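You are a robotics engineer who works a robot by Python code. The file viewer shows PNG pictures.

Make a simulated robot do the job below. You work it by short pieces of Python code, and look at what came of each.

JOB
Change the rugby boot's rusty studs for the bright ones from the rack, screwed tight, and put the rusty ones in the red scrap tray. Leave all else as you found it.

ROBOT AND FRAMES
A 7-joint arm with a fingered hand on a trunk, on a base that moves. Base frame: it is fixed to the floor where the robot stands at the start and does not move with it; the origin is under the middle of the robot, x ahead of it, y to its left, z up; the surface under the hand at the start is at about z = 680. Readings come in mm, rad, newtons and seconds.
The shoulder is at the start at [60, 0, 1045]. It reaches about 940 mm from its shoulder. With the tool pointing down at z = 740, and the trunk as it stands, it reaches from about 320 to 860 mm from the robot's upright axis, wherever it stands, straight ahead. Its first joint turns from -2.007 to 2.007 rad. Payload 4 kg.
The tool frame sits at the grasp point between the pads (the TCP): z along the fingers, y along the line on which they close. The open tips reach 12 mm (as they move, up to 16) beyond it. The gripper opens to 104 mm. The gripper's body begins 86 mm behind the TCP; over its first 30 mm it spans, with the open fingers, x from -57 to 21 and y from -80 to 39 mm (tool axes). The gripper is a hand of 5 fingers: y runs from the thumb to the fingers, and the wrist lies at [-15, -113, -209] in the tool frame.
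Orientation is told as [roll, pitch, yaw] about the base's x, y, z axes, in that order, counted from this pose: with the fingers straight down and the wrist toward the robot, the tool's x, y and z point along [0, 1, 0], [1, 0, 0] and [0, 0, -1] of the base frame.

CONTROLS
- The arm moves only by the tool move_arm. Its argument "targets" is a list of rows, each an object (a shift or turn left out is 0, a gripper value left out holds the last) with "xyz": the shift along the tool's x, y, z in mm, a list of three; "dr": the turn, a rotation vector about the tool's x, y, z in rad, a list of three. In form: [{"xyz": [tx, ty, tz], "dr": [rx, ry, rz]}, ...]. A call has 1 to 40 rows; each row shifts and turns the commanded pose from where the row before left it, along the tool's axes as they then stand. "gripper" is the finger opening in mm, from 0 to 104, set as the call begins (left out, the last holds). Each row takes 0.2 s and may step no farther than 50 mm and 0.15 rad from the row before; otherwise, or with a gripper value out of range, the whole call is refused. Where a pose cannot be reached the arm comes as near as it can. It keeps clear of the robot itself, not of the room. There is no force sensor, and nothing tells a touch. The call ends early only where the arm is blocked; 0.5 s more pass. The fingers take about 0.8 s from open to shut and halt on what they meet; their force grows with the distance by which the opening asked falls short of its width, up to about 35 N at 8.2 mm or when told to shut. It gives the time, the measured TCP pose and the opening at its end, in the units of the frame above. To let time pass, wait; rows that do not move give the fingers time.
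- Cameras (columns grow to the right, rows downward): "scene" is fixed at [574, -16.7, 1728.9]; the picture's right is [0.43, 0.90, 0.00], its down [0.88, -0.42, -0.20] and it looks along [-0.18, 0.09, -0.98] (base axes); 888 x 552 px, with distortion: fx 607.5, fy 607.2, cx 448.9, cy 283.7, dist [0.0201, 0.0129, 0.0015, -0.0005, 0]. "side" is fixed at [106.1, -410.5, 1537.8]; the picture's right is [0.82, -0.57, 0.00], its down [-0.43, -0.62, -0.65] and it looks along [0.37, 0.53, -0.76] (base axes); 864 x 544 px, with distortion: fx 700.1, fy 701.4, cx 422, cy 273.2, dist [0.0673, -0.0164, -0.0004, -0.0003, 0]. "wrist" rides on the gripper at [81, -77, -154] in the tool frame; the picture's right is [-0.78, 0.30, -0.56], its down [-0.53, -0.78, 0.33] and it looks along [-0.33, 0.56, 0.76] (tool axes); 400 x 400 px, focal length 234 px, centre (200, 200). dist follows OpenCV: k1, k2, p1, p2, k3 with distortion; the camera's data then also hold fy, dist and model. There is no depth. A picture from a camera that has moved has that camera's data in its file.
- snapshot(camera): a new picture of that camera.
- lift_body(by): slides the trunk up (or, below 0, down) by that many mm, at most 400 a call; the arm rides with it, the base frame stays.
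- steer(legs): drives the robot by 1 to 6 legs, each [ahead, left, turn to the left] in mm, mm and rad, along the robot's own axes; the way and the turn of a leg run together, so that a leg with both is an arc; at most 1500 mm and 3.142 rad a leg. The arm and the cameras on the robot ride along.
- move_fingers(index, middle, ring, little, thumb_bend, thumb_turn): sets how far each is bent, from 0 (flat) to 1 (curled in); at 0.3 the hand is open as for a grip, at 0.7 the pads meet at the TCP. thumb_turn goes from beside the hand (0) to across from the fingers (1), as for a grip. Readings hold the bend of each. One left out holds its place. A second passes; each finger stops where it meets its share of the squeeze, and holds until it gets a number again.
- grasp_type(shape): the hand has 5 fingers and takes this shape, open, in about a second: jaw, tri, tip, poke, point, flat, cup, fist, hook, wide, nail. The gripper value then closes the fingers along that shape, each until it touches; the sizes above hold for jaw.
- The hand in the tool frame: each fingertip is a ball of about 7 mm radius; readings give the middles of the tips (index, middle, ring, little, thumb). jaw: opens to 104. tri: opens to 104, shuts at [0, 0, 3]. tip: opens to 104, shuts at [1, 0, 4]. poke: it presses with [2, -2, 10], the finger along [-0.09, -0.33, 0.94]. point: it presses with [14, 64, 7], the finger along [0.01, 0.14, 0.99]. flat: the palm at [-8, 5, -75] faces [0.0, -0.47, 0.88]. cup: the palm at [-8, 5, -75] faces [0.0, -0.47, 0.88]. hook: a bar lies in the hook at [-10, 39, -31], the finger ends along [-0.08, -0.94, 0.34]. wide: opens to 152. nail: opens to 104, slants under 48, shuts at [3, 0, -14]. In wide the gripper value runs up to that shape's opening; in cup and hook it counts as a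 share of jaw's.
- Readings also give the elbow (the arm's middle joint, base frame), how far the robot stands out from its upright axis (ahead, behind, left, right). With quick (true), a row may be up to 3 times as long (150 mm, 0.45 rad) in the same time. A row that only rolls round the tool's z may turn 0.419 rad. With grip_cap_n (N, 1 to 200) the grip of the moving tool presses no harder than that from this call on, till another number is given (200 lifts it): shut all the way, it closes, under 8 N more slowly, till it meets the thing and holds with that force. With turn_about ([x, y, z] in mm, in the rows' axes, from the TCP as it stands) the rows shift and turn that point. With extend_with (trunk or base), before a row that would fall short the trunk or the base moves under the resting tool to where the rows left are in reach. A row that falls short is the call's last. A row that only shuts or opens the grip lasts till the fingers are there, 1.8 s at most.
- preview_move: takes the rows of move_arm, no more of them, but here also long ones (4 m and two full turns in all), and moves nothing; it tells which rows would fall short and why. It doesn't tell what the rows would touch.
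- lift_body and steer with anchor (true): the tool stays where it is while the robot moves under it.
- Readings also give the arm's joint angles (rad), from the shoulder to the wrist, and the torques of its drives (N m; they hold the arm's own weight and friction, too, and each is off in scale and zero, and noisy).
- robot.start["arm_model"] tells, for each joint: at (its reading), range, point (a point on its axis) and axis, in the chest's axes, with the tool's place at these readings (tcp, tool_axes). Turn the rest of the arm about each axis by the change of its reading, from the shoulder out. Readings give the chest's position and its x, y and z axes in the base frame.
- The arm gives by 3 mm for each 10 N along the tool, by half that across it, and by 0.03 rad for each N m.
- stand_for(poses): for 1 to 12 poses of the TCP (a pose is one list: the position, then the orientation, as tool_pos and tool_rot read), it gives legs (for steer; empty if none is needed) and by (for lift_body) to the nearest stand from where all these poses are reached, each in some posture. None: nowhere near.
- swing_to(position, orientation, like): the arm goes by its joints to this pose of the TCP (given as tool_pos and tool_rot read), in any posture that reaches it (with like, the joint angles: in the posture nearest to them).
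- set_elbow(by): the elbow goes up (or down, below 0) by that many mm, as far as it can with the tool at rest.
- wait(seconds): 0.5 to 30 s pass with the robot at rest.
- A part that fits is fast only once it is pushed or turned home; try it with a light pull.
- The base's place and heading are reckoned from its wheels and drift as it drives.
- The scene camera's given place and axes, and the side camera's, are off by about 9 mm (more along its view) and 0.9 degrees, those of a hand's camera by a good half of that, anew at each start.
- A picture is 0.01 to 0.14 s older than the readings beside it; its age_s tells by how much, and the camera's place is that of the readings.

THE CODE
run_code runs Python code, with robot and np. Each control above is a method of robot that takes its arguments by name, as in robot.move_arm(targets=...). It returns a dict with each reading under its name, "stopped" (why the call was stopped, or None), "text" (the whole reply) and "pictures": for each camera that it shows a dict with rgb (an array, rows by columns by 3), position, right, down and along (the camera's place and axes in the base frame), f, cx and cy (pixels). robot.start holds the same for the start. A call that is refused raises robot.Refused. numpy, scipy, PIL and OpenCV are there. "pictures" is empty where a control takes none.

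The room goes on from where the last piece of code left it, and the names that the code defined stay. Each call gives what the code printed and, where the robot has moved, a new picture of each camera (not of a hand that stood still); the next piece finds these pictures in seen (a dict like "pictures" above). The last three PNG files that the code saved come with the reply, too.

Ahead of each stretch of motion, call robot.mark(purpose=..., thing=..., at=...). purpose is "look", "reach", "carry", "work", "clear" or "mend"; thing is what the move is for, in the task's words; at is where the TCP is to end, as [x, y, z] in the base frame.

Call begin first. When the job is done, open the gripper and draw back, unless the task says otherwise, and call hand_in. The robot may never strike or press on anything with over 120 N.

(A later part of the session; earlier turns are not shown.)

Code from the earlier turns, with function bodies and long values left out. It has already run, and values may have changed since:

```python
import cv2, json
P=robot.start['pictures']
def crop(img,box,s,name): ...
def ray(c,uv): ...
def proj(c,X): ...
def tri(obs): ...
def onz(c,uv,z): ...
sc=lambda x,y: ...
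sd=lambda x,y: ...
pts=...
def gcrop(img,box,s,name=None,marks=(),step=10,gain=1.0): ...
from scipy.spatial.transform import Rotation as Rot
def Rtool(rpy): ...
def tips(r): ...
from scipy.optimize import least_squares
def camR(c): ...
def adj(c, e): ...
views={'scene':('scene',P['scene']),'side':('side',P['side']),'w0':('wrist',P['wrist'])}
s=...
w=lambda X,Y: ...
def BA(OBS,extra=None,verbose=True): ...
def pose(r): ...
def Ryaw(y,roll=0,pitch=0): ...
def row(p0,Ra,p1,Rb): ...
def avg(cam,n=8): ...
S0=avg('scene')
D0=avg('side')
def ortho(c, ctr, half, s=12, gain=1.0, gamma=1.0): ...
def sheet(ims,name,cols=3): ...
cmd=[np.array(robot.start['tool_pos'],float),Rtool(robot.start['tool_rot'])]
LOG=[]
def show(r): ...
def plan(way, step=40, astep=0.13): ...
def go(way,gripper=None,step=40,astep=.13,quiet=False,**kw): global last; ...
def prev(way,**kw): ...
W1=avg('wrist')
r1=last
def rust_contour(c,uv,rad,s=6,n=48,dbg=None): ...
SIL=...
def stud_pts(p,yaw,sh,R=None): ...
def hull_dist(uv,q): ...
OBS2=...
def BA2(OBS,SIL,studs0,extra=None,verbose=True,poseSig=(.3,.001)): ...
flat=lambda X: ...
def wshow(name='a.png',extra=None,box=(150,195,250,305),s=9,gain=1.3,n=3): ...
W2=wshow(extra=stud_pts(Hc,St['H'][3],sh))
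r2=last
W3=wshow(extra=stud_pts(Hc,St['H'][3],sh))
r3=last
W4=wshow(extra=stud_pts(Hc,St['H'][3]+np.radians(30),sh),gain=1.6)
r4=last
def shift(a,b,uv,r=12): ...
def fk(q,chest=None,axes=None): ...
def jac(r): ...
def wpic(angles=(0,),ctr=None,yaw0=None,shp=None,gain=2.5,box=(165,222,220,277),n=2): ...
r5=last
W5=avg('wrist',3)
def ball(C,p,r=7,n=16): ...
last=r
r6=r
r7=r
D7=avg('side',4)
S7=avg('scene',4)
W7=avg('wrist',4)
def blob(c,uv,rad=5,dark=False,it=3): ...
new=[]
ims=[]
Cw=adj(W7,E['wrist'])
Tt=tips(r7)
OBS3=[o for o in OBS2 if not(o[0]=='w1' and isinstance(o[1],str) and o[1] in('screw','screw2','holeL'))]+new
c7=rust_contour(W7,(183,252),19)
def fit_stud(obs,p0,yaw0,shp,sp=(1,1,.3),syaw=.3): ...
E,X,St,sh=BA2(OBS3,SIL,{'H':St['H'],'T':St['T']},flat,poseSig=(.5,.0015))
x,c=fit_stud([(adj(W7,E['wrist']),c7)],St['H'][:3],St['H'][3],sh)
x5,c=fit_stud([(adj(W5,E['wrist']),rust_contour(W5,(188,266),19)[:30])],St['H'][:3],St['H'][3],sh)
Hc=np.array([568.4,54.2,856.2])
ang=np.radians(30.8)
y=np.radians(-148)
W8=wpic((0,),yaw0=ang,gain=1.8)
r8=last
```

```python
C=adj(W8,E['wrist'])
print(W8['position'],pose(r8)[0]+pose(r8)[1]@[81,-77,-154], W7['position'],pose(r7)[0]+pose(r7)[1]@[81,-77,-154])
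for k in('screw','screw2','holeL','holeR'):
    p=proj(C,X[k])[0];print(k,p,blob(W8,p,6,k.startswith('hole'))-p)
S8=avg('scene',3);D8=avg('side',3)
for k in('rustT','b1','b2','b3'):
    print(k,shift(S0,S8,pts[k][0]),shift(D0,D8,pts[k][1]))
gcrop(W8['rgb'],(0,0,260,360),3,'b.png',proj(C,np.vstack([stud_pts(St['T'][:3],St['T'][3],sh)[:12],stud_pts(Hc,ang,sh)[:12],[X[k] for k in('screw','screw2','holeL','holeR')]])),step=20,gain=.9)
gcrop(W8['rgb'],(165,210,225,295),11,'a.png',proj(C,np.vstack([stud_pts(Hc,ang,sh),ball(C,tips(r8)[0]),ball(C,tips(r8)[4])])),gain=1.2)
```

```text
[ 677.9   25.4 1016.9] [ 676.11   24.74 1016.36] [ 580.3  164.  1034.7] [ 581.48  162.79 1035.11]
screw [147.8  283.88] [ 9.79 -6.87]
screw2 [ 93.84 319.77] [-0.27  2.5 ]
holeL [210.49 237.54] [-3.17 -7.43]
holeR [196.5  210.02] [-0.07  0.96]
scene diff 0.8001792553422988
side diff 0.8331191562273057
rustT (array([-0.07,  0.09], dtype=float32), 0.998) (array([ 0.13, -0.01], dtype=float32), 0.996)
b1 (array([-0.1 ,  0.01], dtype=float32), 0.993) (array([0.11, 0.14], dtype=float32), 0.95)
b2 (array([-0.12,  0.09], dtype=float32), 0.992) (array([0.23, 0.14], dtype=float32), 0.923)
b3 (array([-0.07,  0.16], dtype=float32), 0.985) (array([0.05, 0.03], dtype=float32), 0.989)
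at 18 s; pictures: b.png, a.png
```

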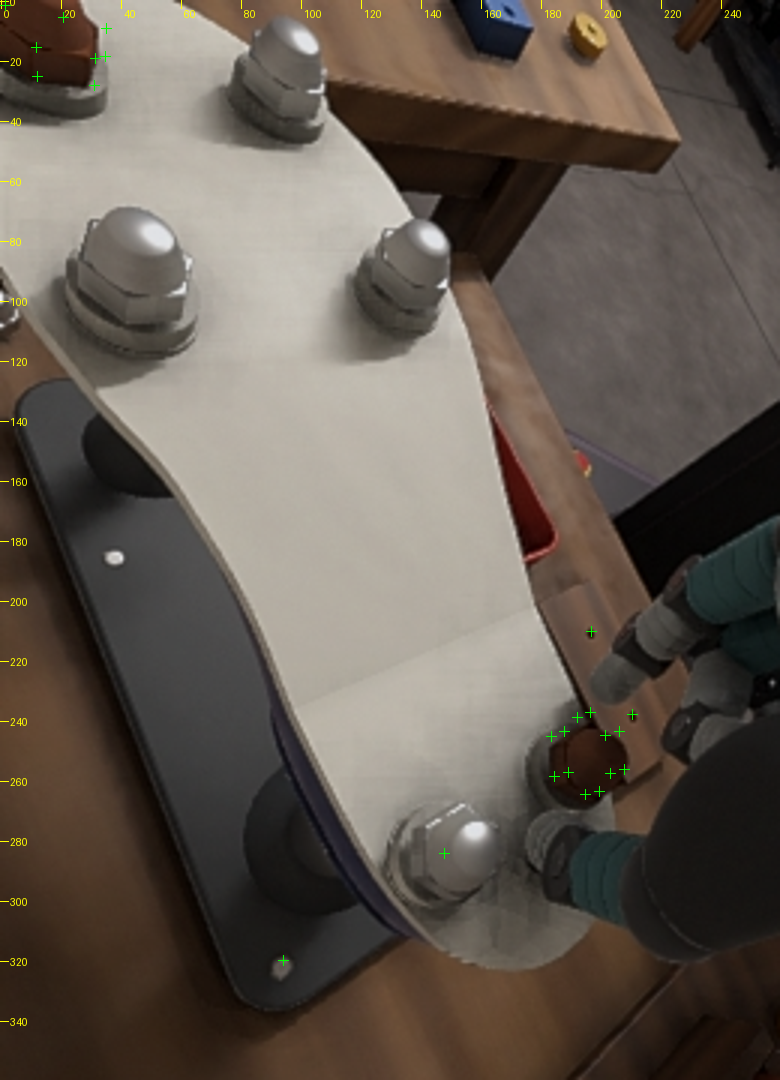

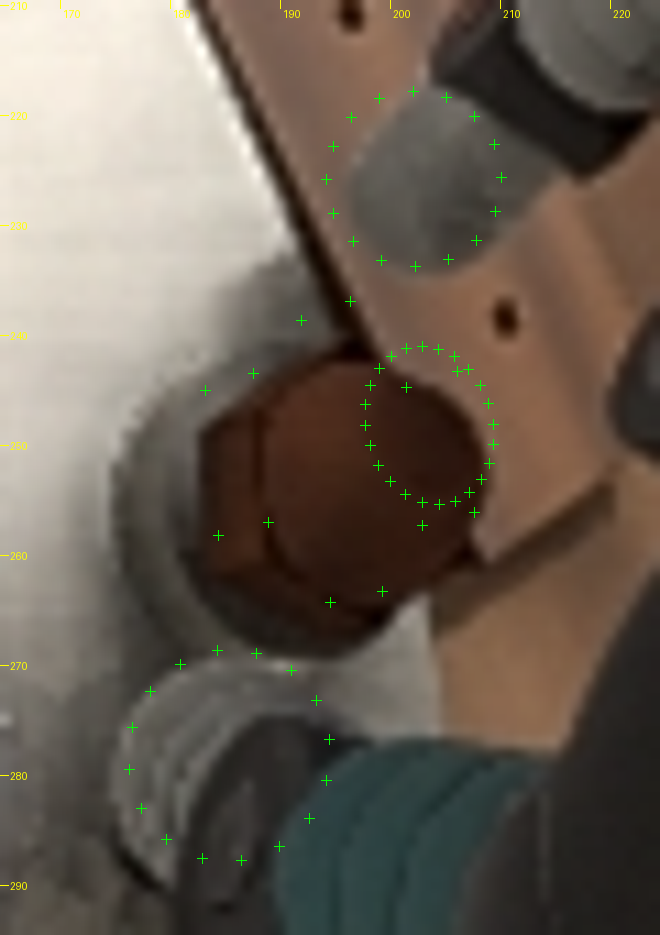

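```python
for n,(c,r) in {'0':(P['wrist'],robot.start),'1':(W1,r1),'2':(W2,r2),'3':(W3,r3),'4':(W4,r4),'5':(W5,r5),'7':(W7,r7),'8':(W8,r8),'8m':(r8['pictures']['wrist'],r8),'8s':(seen['wrist'],r8)}.items():
    p,R=pose(r);Rc=camR(c)
    if n=='0': Rm=R.T@Rc
    print(n,R.T@(np.array(c['position'])-p),np.round(Rot.from_matrix(R.T@Rc@Rm.T).as_rotvec()*1000,1))
s=robot.snapshot(camera='wrist');print(s['text'])
```

```text
Traceback (most recent call last):
  File "code24", line 2, in <module>
    for n,(c,r) in {'0':(P['wrist'],robot.start),'1':(W1,r1),'2':(W2,r2),'3':(W3,r3),'4':(W4,r4),'5':(W5,r5),'7':(W7,r7),'8':(W8,r8),'8m':(r8['pictures']['wrist'],r8),'8s':(seen['wrist'],r8)}.items():
                                                                                                                                           ~~~~~~~~~~~~~~^^^^^^^^^
KeyError: 'wrist'
at 18 s; pictures: none, as the robot has not moved
```

```python
for n,(c,r) in {'0':(P['wrist'],robot.start),'1':(W1,r1),'2':(W2,r2),'3':(W3,r3),'4':(W4,r4),'5':(W5,r5),'7':(W7,r7),'8':(W8,r8)}.items():
    p,R=pose(r);Rc=camR(c)
    if n=='0': Rm=R.T@Rc
    print(n,R.T@(np.array(c['position'])-p),np.round(Rot.from_matrix(R.T@Rc@Rm.T).as_rotvec()*1000,1))
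s=robot.snapshot(camera='wrist');print(s['text']);print(s['pictures']['wrist']['position'])
```

```text
0 [  80.47  -76.92 -154.56] [-0. -0.  0.]
1 [  82.61  -76.11 -154.53] [-2.2 -3.5  2.2]
2 [  80.44  -75.04 -153.69] [-2.7  0.4  0.7]
3 [  82.75  -76.14 -153.7 ] [-3.8 -0.5  0.6]
4 [  81.94  -74.94 -153.47] [-3.8 -1.5 -0.2]
5 [  81.6   -79.38 -154.69] [-4.4 -0.5 -3.6]
7 [  80.88  -78.68 -153.59] [-0.7 -2.3  2.2]
8 [  81.38  -78.87 -154.54] [-1.9 -1.5 -0. ]
taken
[ 677.9   25.4 1016.9]
at 18 s; pictures: none, as the robot has not moved
```

```python
_rs=[(P['wrist'],robot.start),(W1,r1),(W2,r2),(W3,r3),(W4,r4),(W5,r5),(W7,r7),(W8,r8)]
Rm=Rot.from_matrix([pose(r)[1].T@camR(c) for c,r in _rs]).mean().as_matrix();pm=np.array([81.2,-77.1,-154.1])
def camfrom(c,p,R):
    d=dict(c);d['position']=p+R@pm;d['right'],d['down'],d['along']=(R@Rm).T;return d
def fused(c,r):
    p,R=pose(r);R2=Rot.from_matrix(camR(c)@Rm.T).as_matrix();Rf=Rot.from_matrix([R,R2]).mean().as_matrix()
    return (p+np.array(c['position'])-R2@pm)/2,Rf
def wcam(c,r): return adj(camfrom(c,*fused(c,r)),E['wrist'])
def wpic(angles=(0,),ctr=None,yaw0=None,shp=None,gain=2.0,box=(165,222,220,277)):
    c=dict(robot.snapshot(camera='wrist')['pictures']['wrist']);C=wcam(c,last)
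    ctr=Hc if ctr is None else ctr;yaw0=ang if yaw0 is None else yaw0
    ims=[gcrop(c['rgb'],box,9,None,gain=gain)]
    for a in angles: ims.append(gcrop(c['rgb'],box,9,None,proj(C,stud_pts(ctr,yaw0+np.radians(a),sh if shp is None else shp)[:12]),gain=gain))
    sheet(ims,'a.png');return c
def arc(ctr,z0,z1,y0,y1,s0,s1,n):
    # turn about the stud's axis from yaw y0 to y1 (degrees), with a sideways lead s along the tool's x
    out=[]
    for i in range(1,n+1):
        t=i/n;R=Ryaw(np.radians(y0+(y1-y0)*t))
        out.append((np.array([ctr[0],ctr[1],z0+(z1-z0)*t])+R[:,0]*(s0+(s1-s0)*t),R,50,.15))
    return out
robot.mark(purpose='work',thing='rusty heel stud',at=[568.5,54.2,863.2])
r=go([(cmd[0],cmd[1])],gripper=0)
r=go(arc(Hc,863.2,863.2,-148,-123,0,6,5))
W9=wpic((0,15));r9=last
```

```text
t 19.0 pos [567.7, 53.3, 863.0] rot [-0.003, -0.002, -2.585] w 13.6 stop None
  meas-cmd [-0.8 -0.9 -0.2] [ 1.5  3.3 -1.9] mrad; tips [1.0, 11.6, 4.0] [0.4, -16.1, 3.4]
  q [-0.019, 1.033, 0.384, 1.037, 2.674, -1.768, -0.161] tq [0.27, -27.25, 1.47, -7.12, -0.24, -1.05, 0.03] chest [2.9, 1.8, 1042.9]
t 20.7 pos [575.6, 47.7, 863.5] rot [-0.002, -0.007, -2.147] w 9.4 stop None
  meas-cmd [ 2.17 -3.23  0.3 ] [-4.8  5.5 -0.3] mrad; tips [1.3, 9.3, 2.9] [6.8, -7.9, 1.1]
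  q [-0.04, 0.974, 0.412, 1.169, 2.449, -1.653, -0.454] tq [-2.16, -27.16, 3.43, -6.59, 0.85, -1.47, -0.24] chest [3.5, 1.4, 1042.8]
at 21 s; pictures: scene, wrist, side, a.png
```

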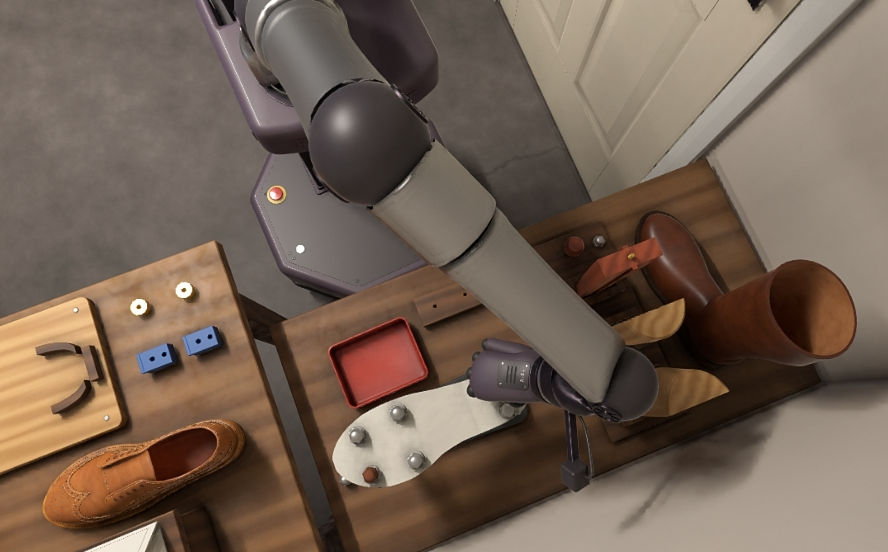

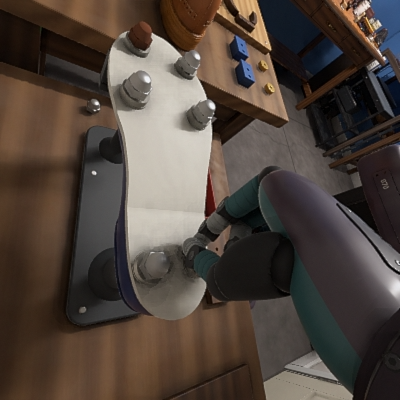

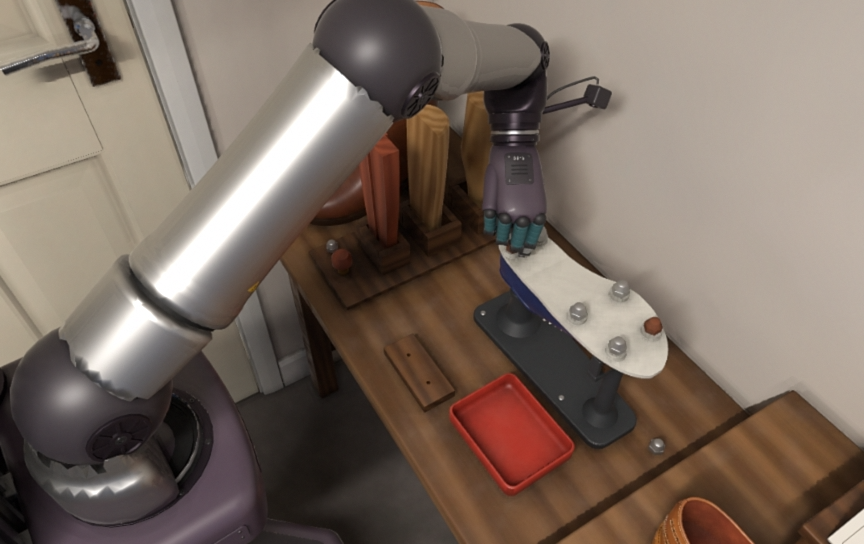

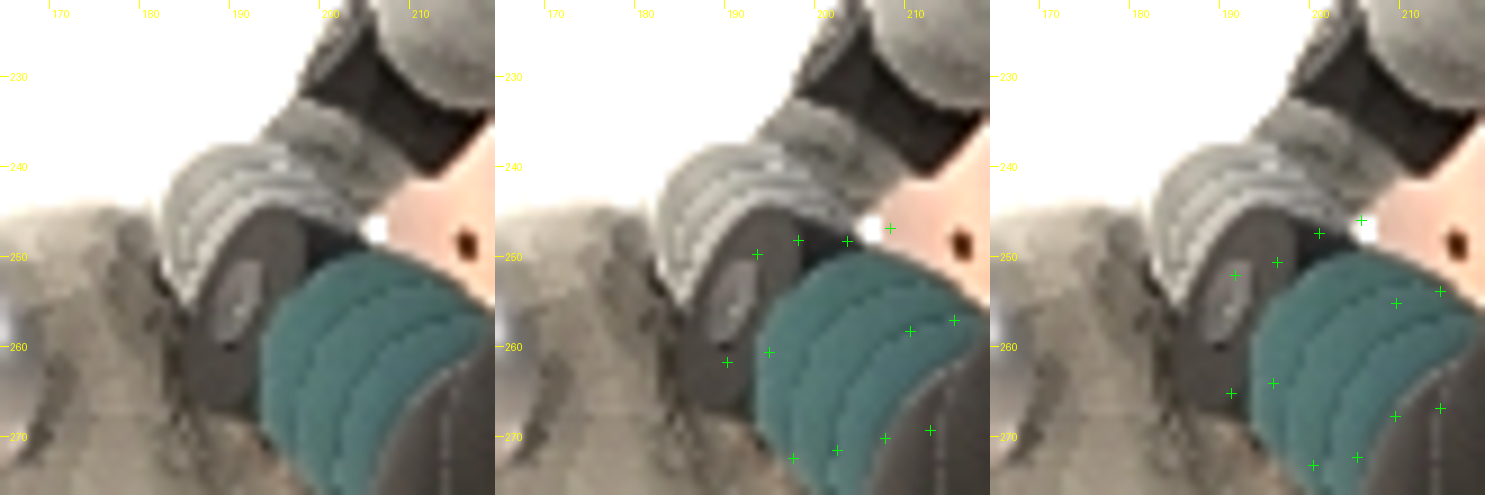

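```python
robot.mark(purpose='mend',thing='rusty heel stud',at=[568.5,54.2,863.2])
r=go([(cmd[0],cmd[1]),([568.5,54.2,863.2],cmd[1])],gripper=33)
W10=wpic((0,25),gain=1.8);r10=last
def stud_fit_w(c,r,p0,yaw0,shp=None,ctr=None,dbg='b.png'):
    shp=sh if shp is None else shp
    C=wcam(c,r);uv=proj(C,p0+[0,0,6])[0];q=rust_contour(c,uv,20)
    best=min((fit_stud([(C,q)],p0,yaw0+np.radians(a),shp,sp=(2,2,.3),syaw=1) for a in(0,20,40)),key=lambda t:t[1])
    x=best[0];p,R=fused(c,r)
    print('stud',x[:3],'angle',np.degrees(x[3])%60,'cost',best[1],len(q),'in tool',R.T@(x[:3]-p))
    u,v=uv.astype(int)
    sheet([gcrop(c['rgb'],(u-22,v-22,u+22,v+22),12,None,q,gain=1.8),gcrop(c['rgb'],(u-22,v-22,u+22,v+22),12,None,proj(C,stud_pts(x[:3],x[3],shp)),gain=1.8)],dbg)
    return x
x=stud_fit_w(W10,r10,Hc,ang)
```

```text
t 22.5 pos [569.2, 52.3, 863.2] rot [-0.004, -0.002, -2.149] w 32.2 stop None
  meas-cmd [ 0.7 -1.9  0. ] [ 0.5  4.4 -2.2] mrad; tips [0.8, 23.3, 4.0] [-0.9, -24.4, 3.6]
  q [-0.038, 0.962, 0.419, 1.194, 2.456, -1.642, -0.44] tq [-0.62, -28.15, 2.38, -7.45, -0.25, -0.93, 0.06] chest [2.9, 1.8, 1042.9]
stud [568.5   55.54 856.21] angle 38.68840330434121 cost 15.29284559521608 39 in tool [-2.04 -2.23  7.09]
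at 23 s; pictures: scene, wrist, side, a.png, b.png
```

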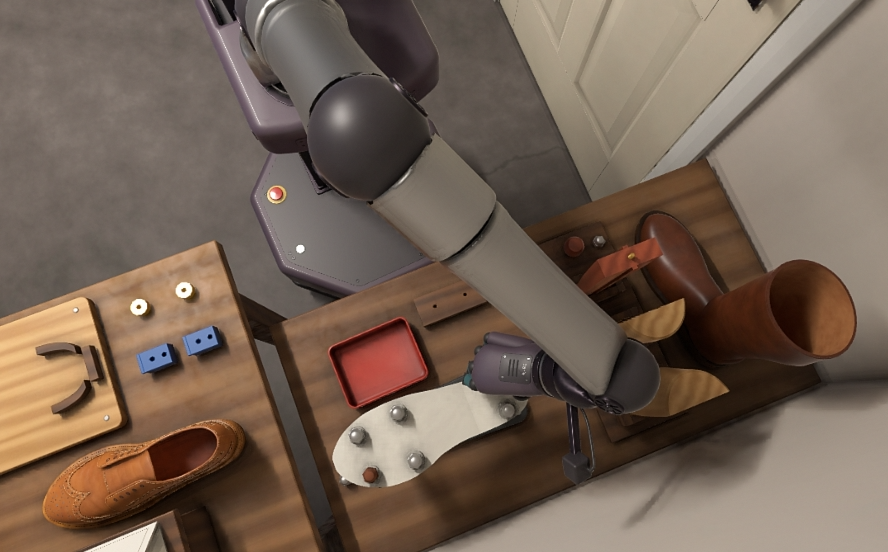

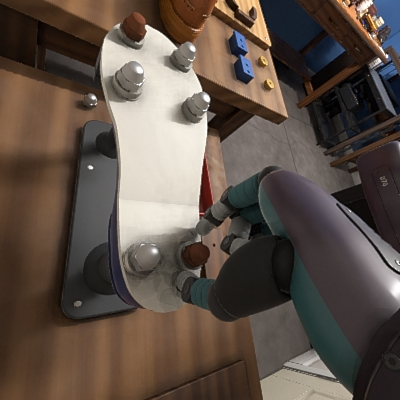

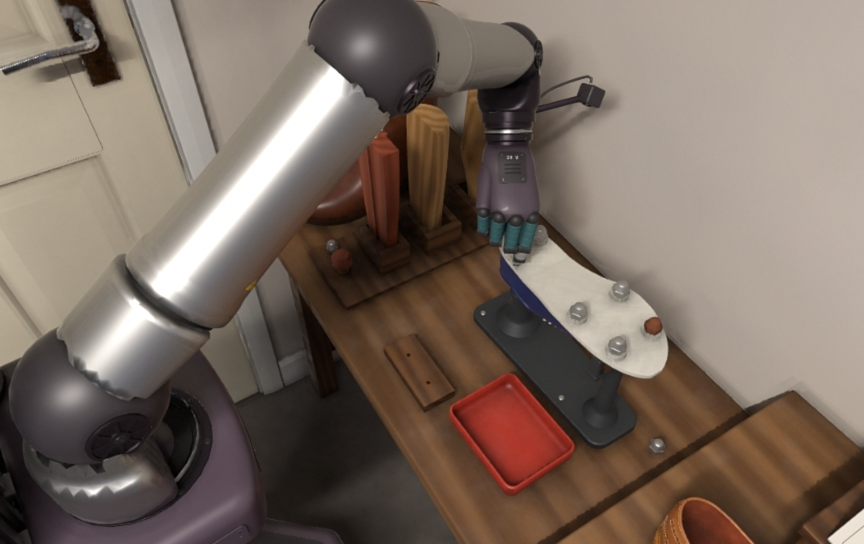

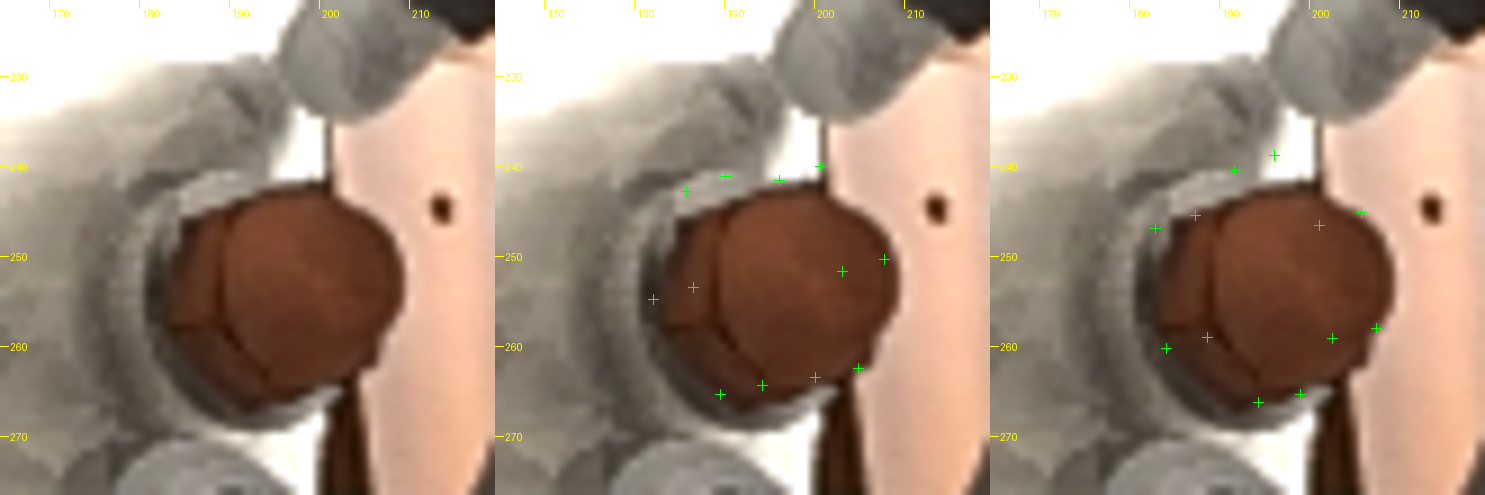

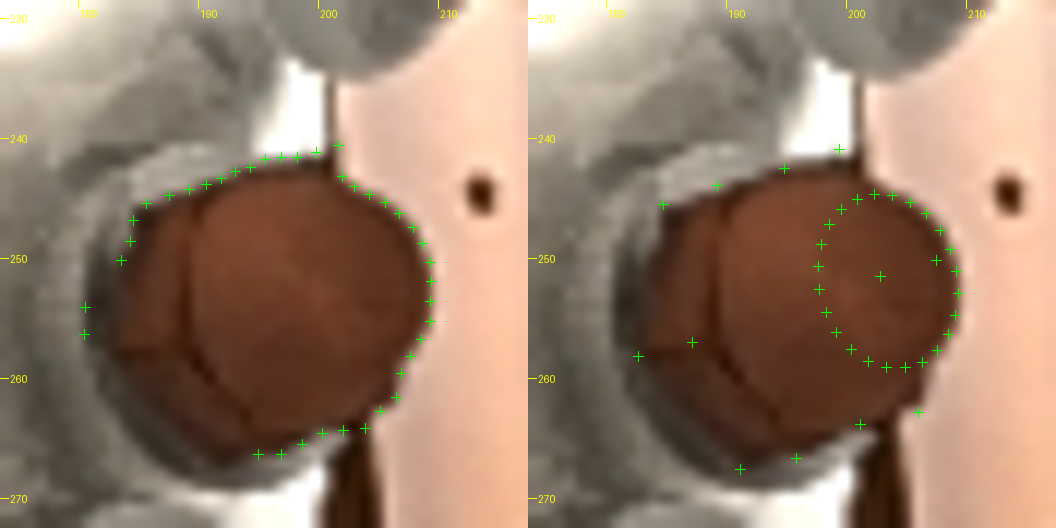

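```python
ang=np.radians(38.7);Hc=np.array([568.6,55.2,856.2]);Hk=np.array([568.6,55.8])
robot.mark(purpose='work',thing='rusty heel stud',at=[568.6,55.8,863.2])
r=go(arc(Hk,863.2,863.2,-123,-144,0,0,3))
r=go([(cmd[0],cmd[1])],gripper=0,grip_cap_n=14)
W11=wpic((0,));r11=last
r=go(arc(Hk,863.2,863.2,-144,-114,0,0,5))
W12=wpic((0,25));r12=last
gcrop(W11['rgb'],(165,222,220,277),9,'b.png',gain=2)
```

```text
t 23.7 pos [567.5, 56.3, 862.6] rot [-0.003, -0.003, -2.513] w 32.2 stop None
  meas-cmd [-1.1  0.5 -0.6] [0.7 4.2 0.3] mrad; tips [0.8, 23.3, 4.0] [-0.9, -24.4, 3.6]
  q [-0.023, 1.031, 0.407, 1.054, 2.627, -1.759, -0.197] tq [0.06, -27.87, 1.91, -8.14, -0.06, -1.14, 0.07] chest [3.0, 1.7, 1042.9]
t 25.2 pos [567.4, 54.3, 863.8] rot [-0.003, -0.005, -2.513] w 13.3 stop None
  meas-cmd [-1.2 -1.5  0.6] [-0.5  5.8  0.3] mrad; tips [-0.6, 12.2, 4.2] [0.0, -16.4, 3.2]
  q [-0.023, 1.031, 0.407, 1.051, 2.625, -1.765, -0.199] tq [-0.8, -26.9, 2.17, -8.34, -0.15, 0.0, -0.06] chest [2.1, 0.9, 1043.6]
t 26.8 pos [566.6, 55.3, 864.7] rot [0.003, -0.006, -1.993] w 10.3 stop None
  meas-cmd [-2.  -0.5  1.5] [-6.7 -0.3 -3.3] mrad; tips [4.9, 10.6, 4.1] [-0.1, -13.3, 3.5]
  q [-0.051, 0.929, 0.421, 1.264, 2.386, -1.58, -0.525] tq [-0.01, -24.29, 2.14, -8.72, -0.96, 2.02, 0.05] chest [1.1, 1.0, 1043.9]
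at 27 s; pictures: scene, wrist, side, a.png, b.png
```

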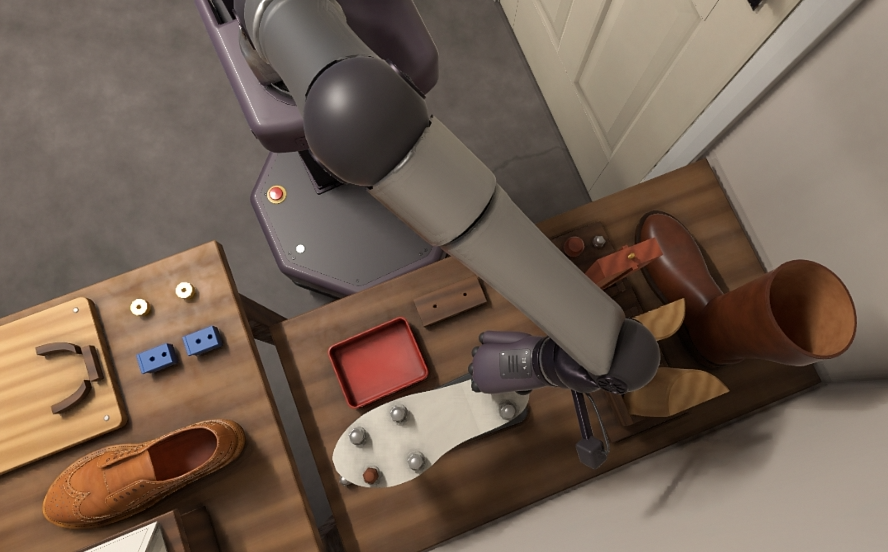

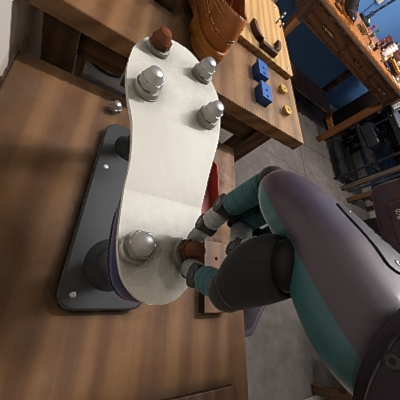

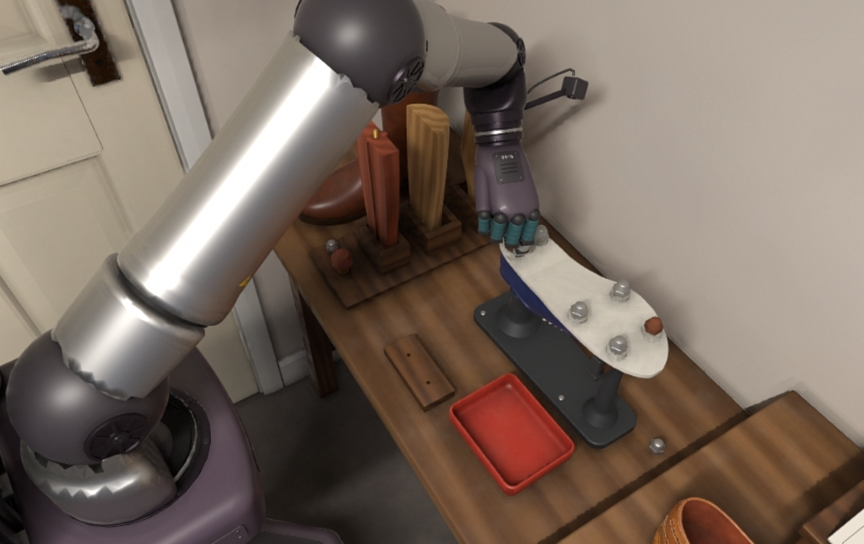

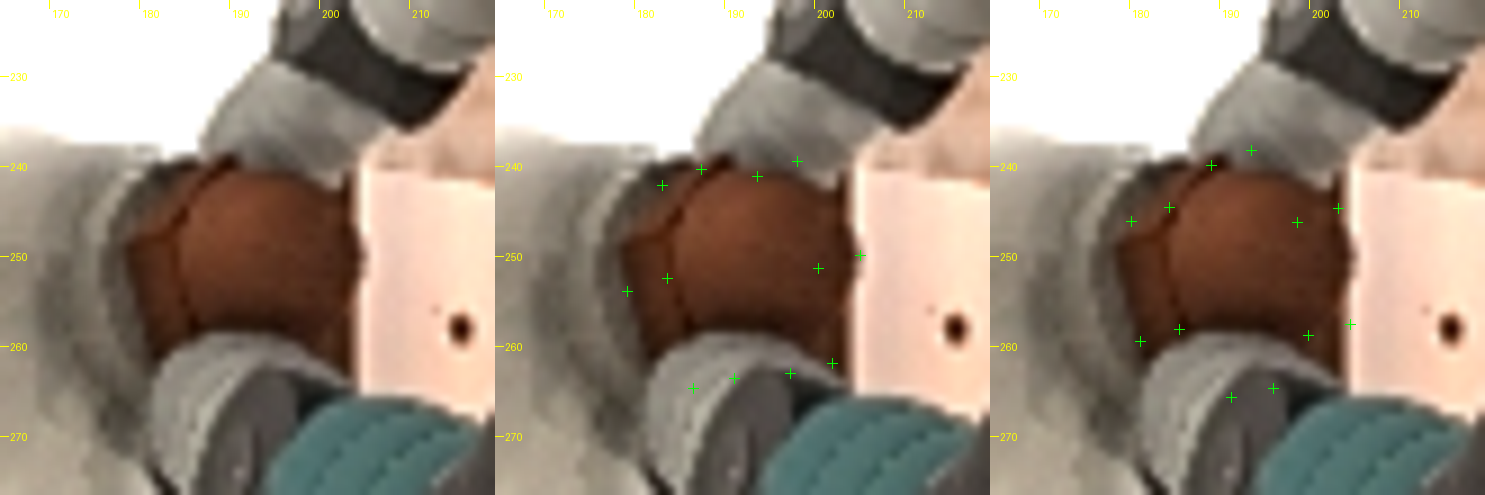

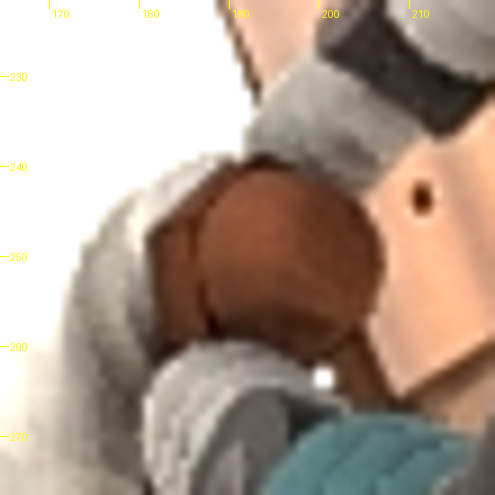

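```python
FREE=[robot.start,r1,r2,LOG[2][2],r6,r7,r8,r10,LOG[-3][2]]
def regress(r):
    q=r['joint angles'];tcp,Rt,ps,ax,Ts=fk(q,[0,0,0]);Y=np.zeros((7,7*4+7));g=np.array([0,0,9.81])
    for l in range(7):
        Rr,t=Ts[l];o=ps[l]/1000
        for j in range(l+1):
            Y[j,4*l]=ax[j]@np.cross(o-ps[j]/1000,g)
            for k in range(3): Y[j,4*l+1+k]=ax[j]@np.cross(Rr[:,k],g)
    Y[:,28:]=np.eye(7);return Y
tsig=np.array([.5,.7,.5,.45,.12,.12,.04])
def fitg():
    global theta
    A=np.vstack([regress(r)/tsig[:,None] for r in FREE]);b=np.concatenate([np.array(r['joint torques'])/tsig for r in FREE])
    pr=np.r_[np.tile([2,.2,.2,.2],7),[.4,.8,.4,.4,.15,.15,.05]]
    theta=np.linalg.lstsq(np.vstack([A,np.diag(1/pr)]),np.r_[b,np.zeros(35)],rcond=None)[0]
    print('rms',np.sqrt(np.mean((A@theta-b).reshape(-1,7)**2,0))*tsig)
def wrench(r):
    d=np.array(r['joint torques'])-regress(r)@theta;J=jac(r).T
    pr=np.array([50,50,50,.15,.15,.3])
    w=np.linalg.lstsq(np.vstack([J/tsig[:,None],np.diag(1/pr)]),np.r_[d/tsig,np.zeros(6)],rcond=None)[0]
    R=pose(r)[1]
    return 'F(tool) %s  Tz(up) %.2f res %s'%(np.round(R.T@w[:3],1),w[5],np.round(d-J@w,1))
fitg()
for n,r in dict(r3=r3,r4=r4,r5=r5,r9=r9,r11=r11,r12=r12,r2=r2,r8=r8,r10=r10).items(): print(n,wrench(r))
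def show(r):
    p,R=pose(r)
    print('t',r['clock'],'pos',r['tool_pos'],'yaw %.1f'%np.degrees(r['tool_rot'][2]),'w',r['gripper_width'],'stop',r['stopped'])
    print('  meas-cmd(tool)',R.T@(p-cmd[0]),np.round(Rot.from_matrix(R@cmd[1].T).as_rotvec()*1000,1),'tips',r['fingertips'][0],r['fingertips'][4])
    print('  ',wrench(r),'q',r['joint angles'])
```

```text
rms [0.37 0.47 0.18 0.25 0.06 0.07 0.05]
r3 F(tool) [ 0.2  2.1 -0.9]  Tz(up) 0.04 res [ 0.3 -0.8  0.1  0.3  0.   0.  -0. ]
r4 F(tool) [7.1 2.8 1.4]  Tz(up) 0.28 res [ 0.6 -1.   0.1  0.4  0.   0.1 -0. ]
r5 F(tool) [ -9.1 -25.5  -3.1]  Tz(up) 0.18 res [-1.4  0.2 -0.7  0.6 -0.2 -0.   0. ]
r9 F(tool) [-5.3 -0.5 -0.8]  Tz(up) 0.03 res [-0.   0.1 -0.3 -0.2  0.  -0.  -0. ]
r11 F(tool) [ 1.1 -3.2  3.2]  Tz(up) 0.05 res [-0.2  0.4 -0.2 -0.3 -0.  -0.  -0. ]
r12 F(tool) [ 8.3 -5.   9.6]  Tz(up) 0.11 res [ 0.3 -0.7  0.   0.3  0.   0.  -0. ]
r2 F(tool) [ 0.   0.1 -0.1]  Tz(up) 0.02 res [ 0.2 -0.5  0.1  0.3 -0.   0.   0. ]
r8 F(tool) [-0.  -0.2  0.8]  Tz(up) 0.00 res [-0.2  0.  -0.   0.1 -0.  -0.   0. ]
r10 F(tool) [-0.5 -0.5 -0.8]  Tz(up) -0.04 res [-0.1 -0.4 -0.   0.3 -0.   0.   0. ]
at 27 s; pictures: none, as the robot has not moved
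```

```python
R=cmd[1];Hk=Hk+(R@np.array([-1.5,1.0,0]))[:2];print(Hk)
r=go(arc(Hk,864.2,864.8,-114,-84,0,0,5))
W13=wpic((55,70));r13=last
D13=avg('side',2);Cd=adj(D13,E['side'])
gcrop(D13['rgb'],(490,215,550,275),14,'b.png',proj(Cd,ball(Cd,tips(last)[0])),gain=1.2)
```

```text
[566.82  55.5 ]
t 28.4 pos [566.0, 51.7, 865.3] yaw -84.3 w 9.9 stop None
  meas-cmd(tool) [-1.19  3.7  -0.47] [-8.3  2.2 -5.9] tips [4.5, 10.8, 3.5] [4.0, -14.9, 3.2]
   F(tool) [ 5.3 -3.6  6.7]  Tz(up) 0.14 res [ 0.3 -0.5  0.   0.1  0.   0.  -0. ] q [-0.012, 0.805, 0.471, 1.52, 2.145, -1.325, -0.791]
side diff 0.836488545070806
at 28 s; pictures: scene, wrist, side, a.png, b.png
```

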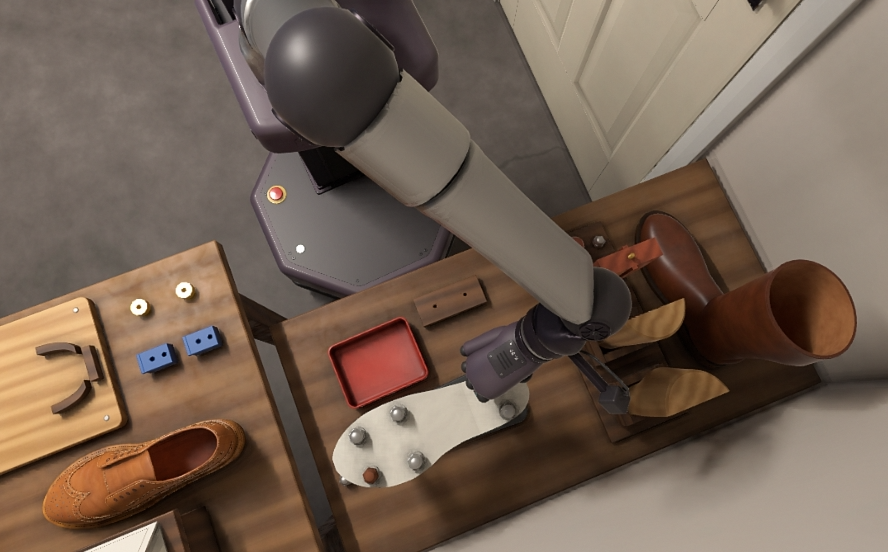

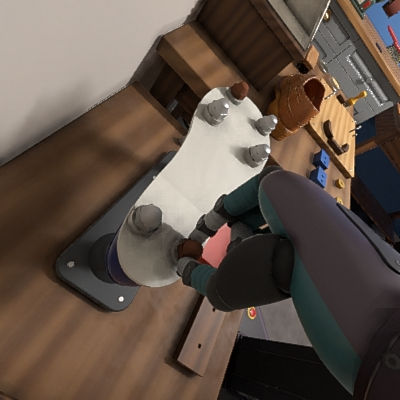

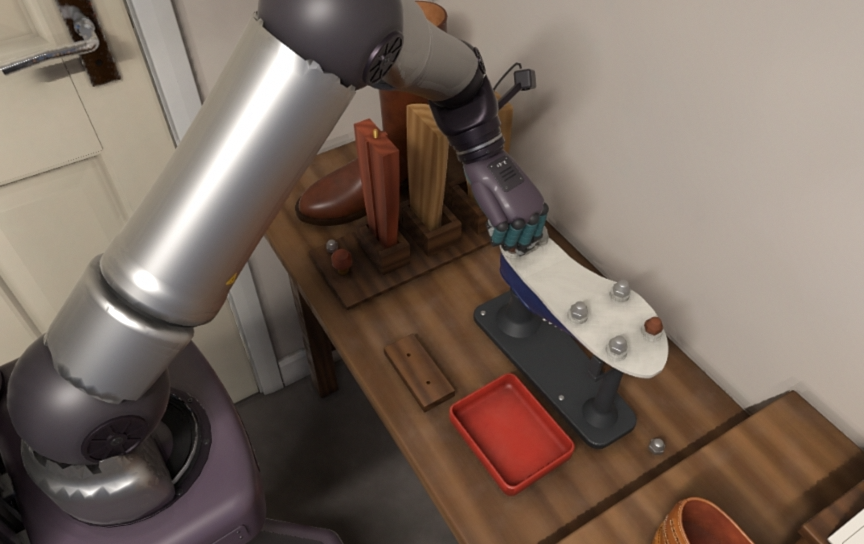

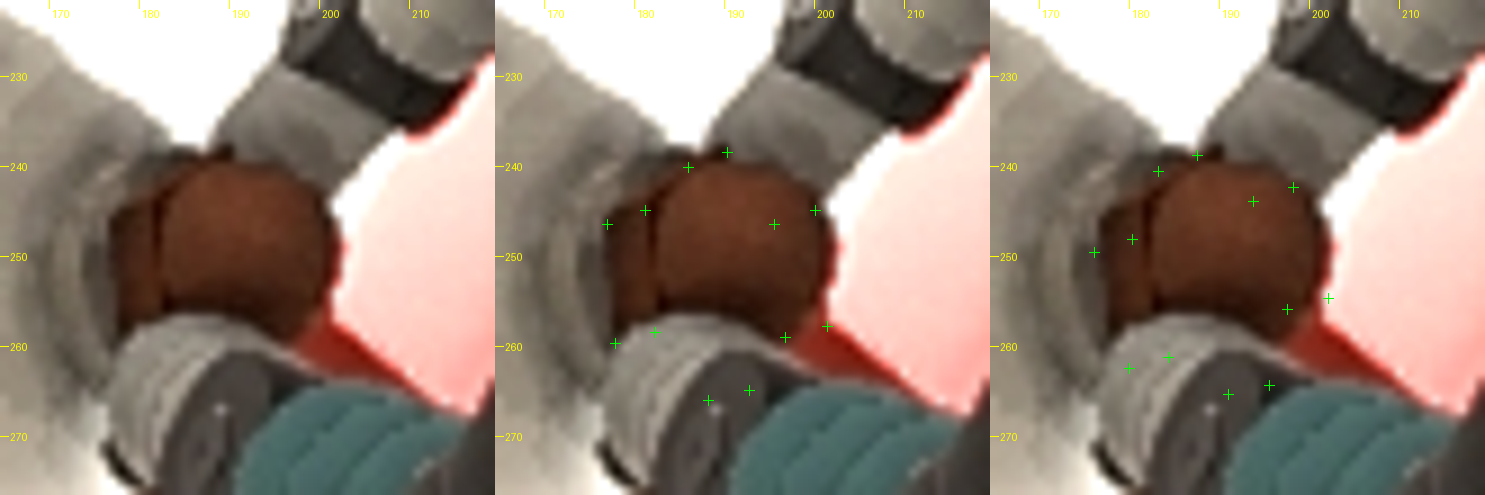

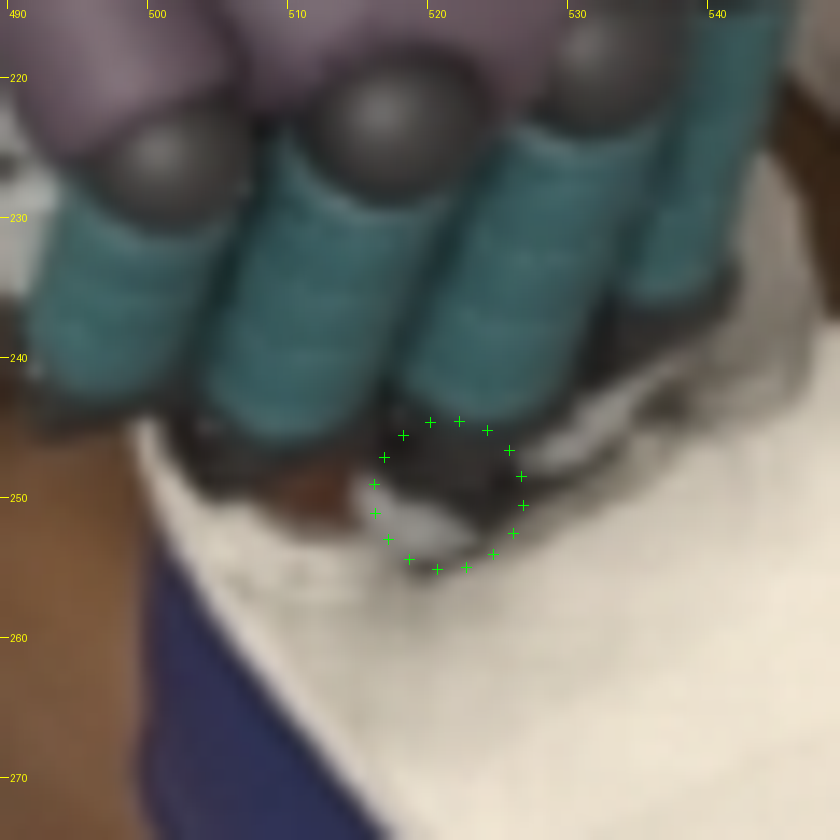

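```python
Hk=np.array([568.8,54.6])
def arc(ctr,z0,z1,y0,y1,s0,s1,n,t0=0,t1=0):
    out=[]
    for i in range(1,n+1):
        t=i/n;R=Ryaw(np.radians(y0+(y1-y0)*t))
        out.append((np.array([ctr[0],ctr[1],z0+(z1-z0)*t])+R[:,0]*(s0+(s1-s0)*t)+R[:,1]*(t0+(t1-t0)*t),R,50,.15))
    return out
r=go(arc(Hk,865.3,866,-84,-36,-2.2,-3,7,0,1))
W14=wpic((100,));r14=last
S14=avg('scene',2)
for k in('rustT','b1','b3'): print(k,shift(S0,S14,pts[k][0]))
```

```text
t 30.3 pos [568.9, 49.1, 865.0] yaw -36.3 w 9.9 stop None
  meas-cmd(tool) [-1.38  2.32  1.  ] [ 1.2  1.6 -4.7] tips [5.5, 10.5, 3.9] [4.0, -14.9, 3.2]
   F(tool) [ 3.4 -3.5  1.1]  Tz(up) 0.17 res [ 0.2 -0.6 -0.3  0.3 -0.   0.1  0. ] q [0.171, 0.635, 0.534, 1.852, 1.758, -0.782, -1.213]
scene diff 0.7995570298559429
rustT (array([ 0.24, -0.22], dtype=float32), 0.98)
b1 (array([0.37, 0.02], dtype=float32), 0.966)
b3 (array([0.21, 0.13], dtype=float32), 0.984)
at 30 s; pictures: scene, wrist, side, a.png
```

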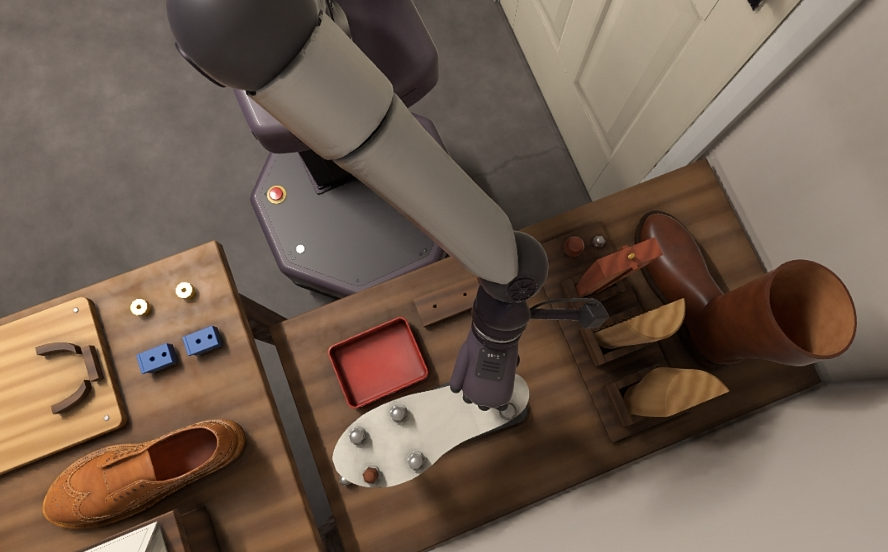

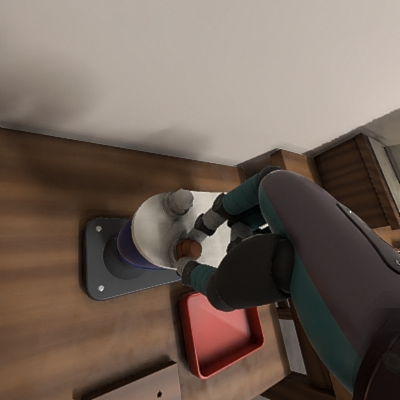

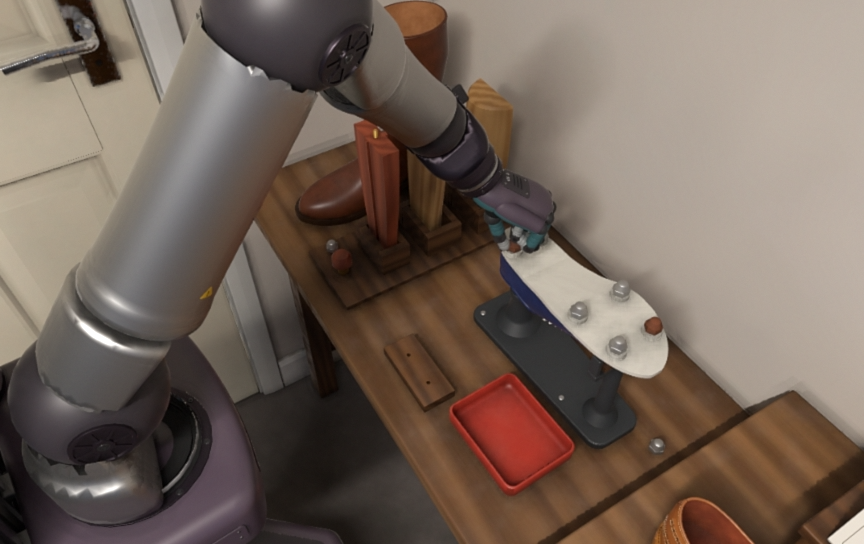

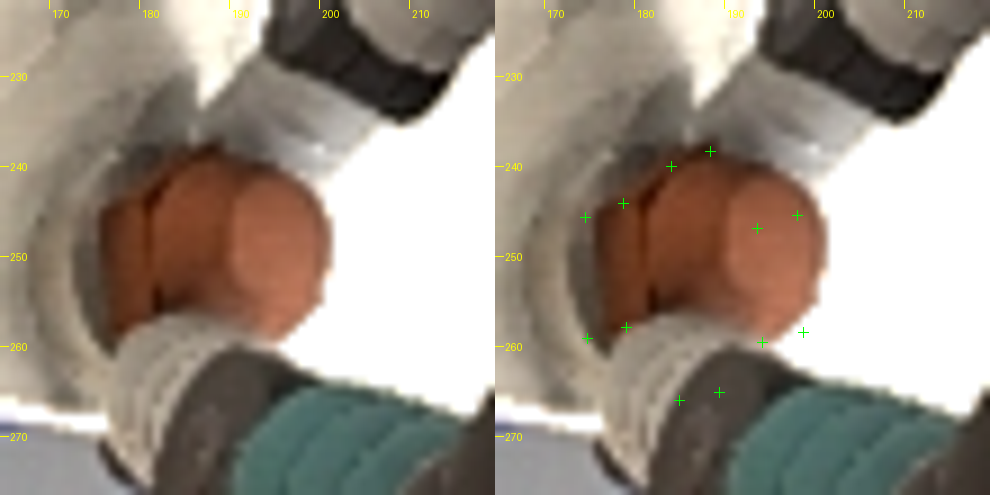

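```python
D14=avg('side',6);Cd=adj(D14,E['side']);p,R=fused(W14,r14);Tt=p+np.array(r14['fingertips'])@R.T
print(Tt[[0,4]])
box=(492,222,537,267)
sheet([gcrop(D14['rgb'],box,12,None,gain=1.2),gcrop(D14['rgb'],box,12,None,proj(Cd,np.vstack([ball(Cd,Tt[0]),ball(Cd,Tt[4])])),gain=1.2),
gcrop(D7['rgb'],box,12,None,gain=1.2),gcrop(D14['rgb'],box,12,None,proj(Cd,stud_pts(St['H'][:3]+[.2,.5,0],ang+np.radians(100),sh)),gain=1.2)],'a.png',2)
```

```text
side diff 0.8392607911220044
[[580.29  47.33 861.52]
 [558.92  61.13 862.29]]
at 30 s; pictures: a.png
```

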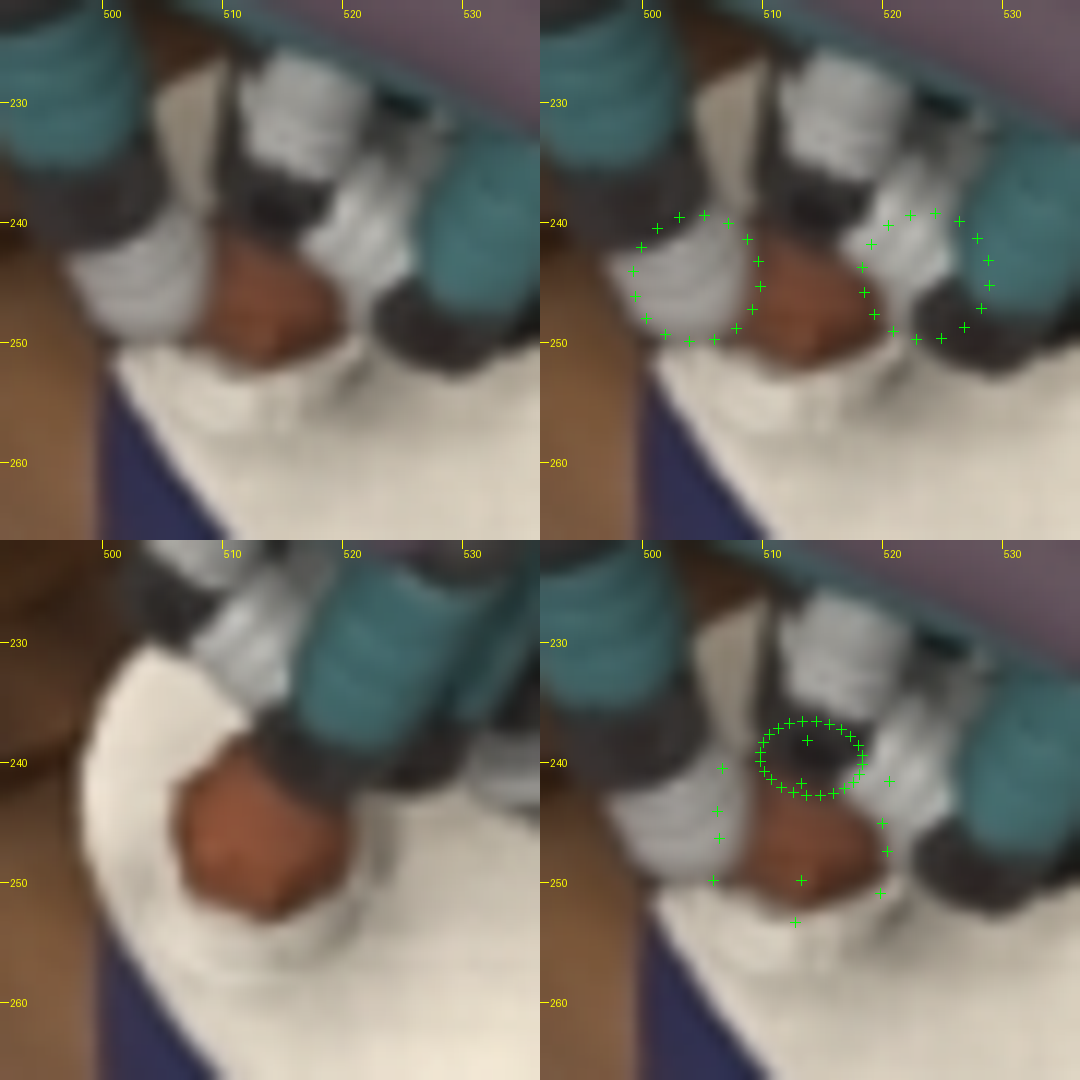

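```python
ang=np.radians(21);Hk=np.array([568.7,55.0])
r=go([(cmd[0],cmd[1])]+arc(Hk,865,864.3,-36,-158,0,0,15),gripper=33)
W15=wpic((0,));r15=last
x=stud_fit_w(W15,r15,Hc+[0,0,.7],ang)
```

```text
t 34.8 pos [569.1, 53.1, 864.0] yaw -158.0 w 33.5 stop None
  meas-cmd(tool) [1.91 0.34 0.3 ] [-3.   2.   0.6] tips [0.0, 24.3, 4.1] [0.1, -25.7, 3.2]
   F(tool) [ 0.2  0.1 -0.6]  Tz(up) -0.03 res [ 0.3  0.7  0.3 -0.4  0.  -0.  -0. ] q [0.026, 1.072, 0.449, 0.981, 2.707, -1.817, -0.01]
stud [569.9   55.17 856.97] angle 22.178819469751232 cost 24.08293781028454 35 in tool [-1.64 -1.27  7.25]
at 35 s; pictures: scene, wrist, side, a.png, b.png
```

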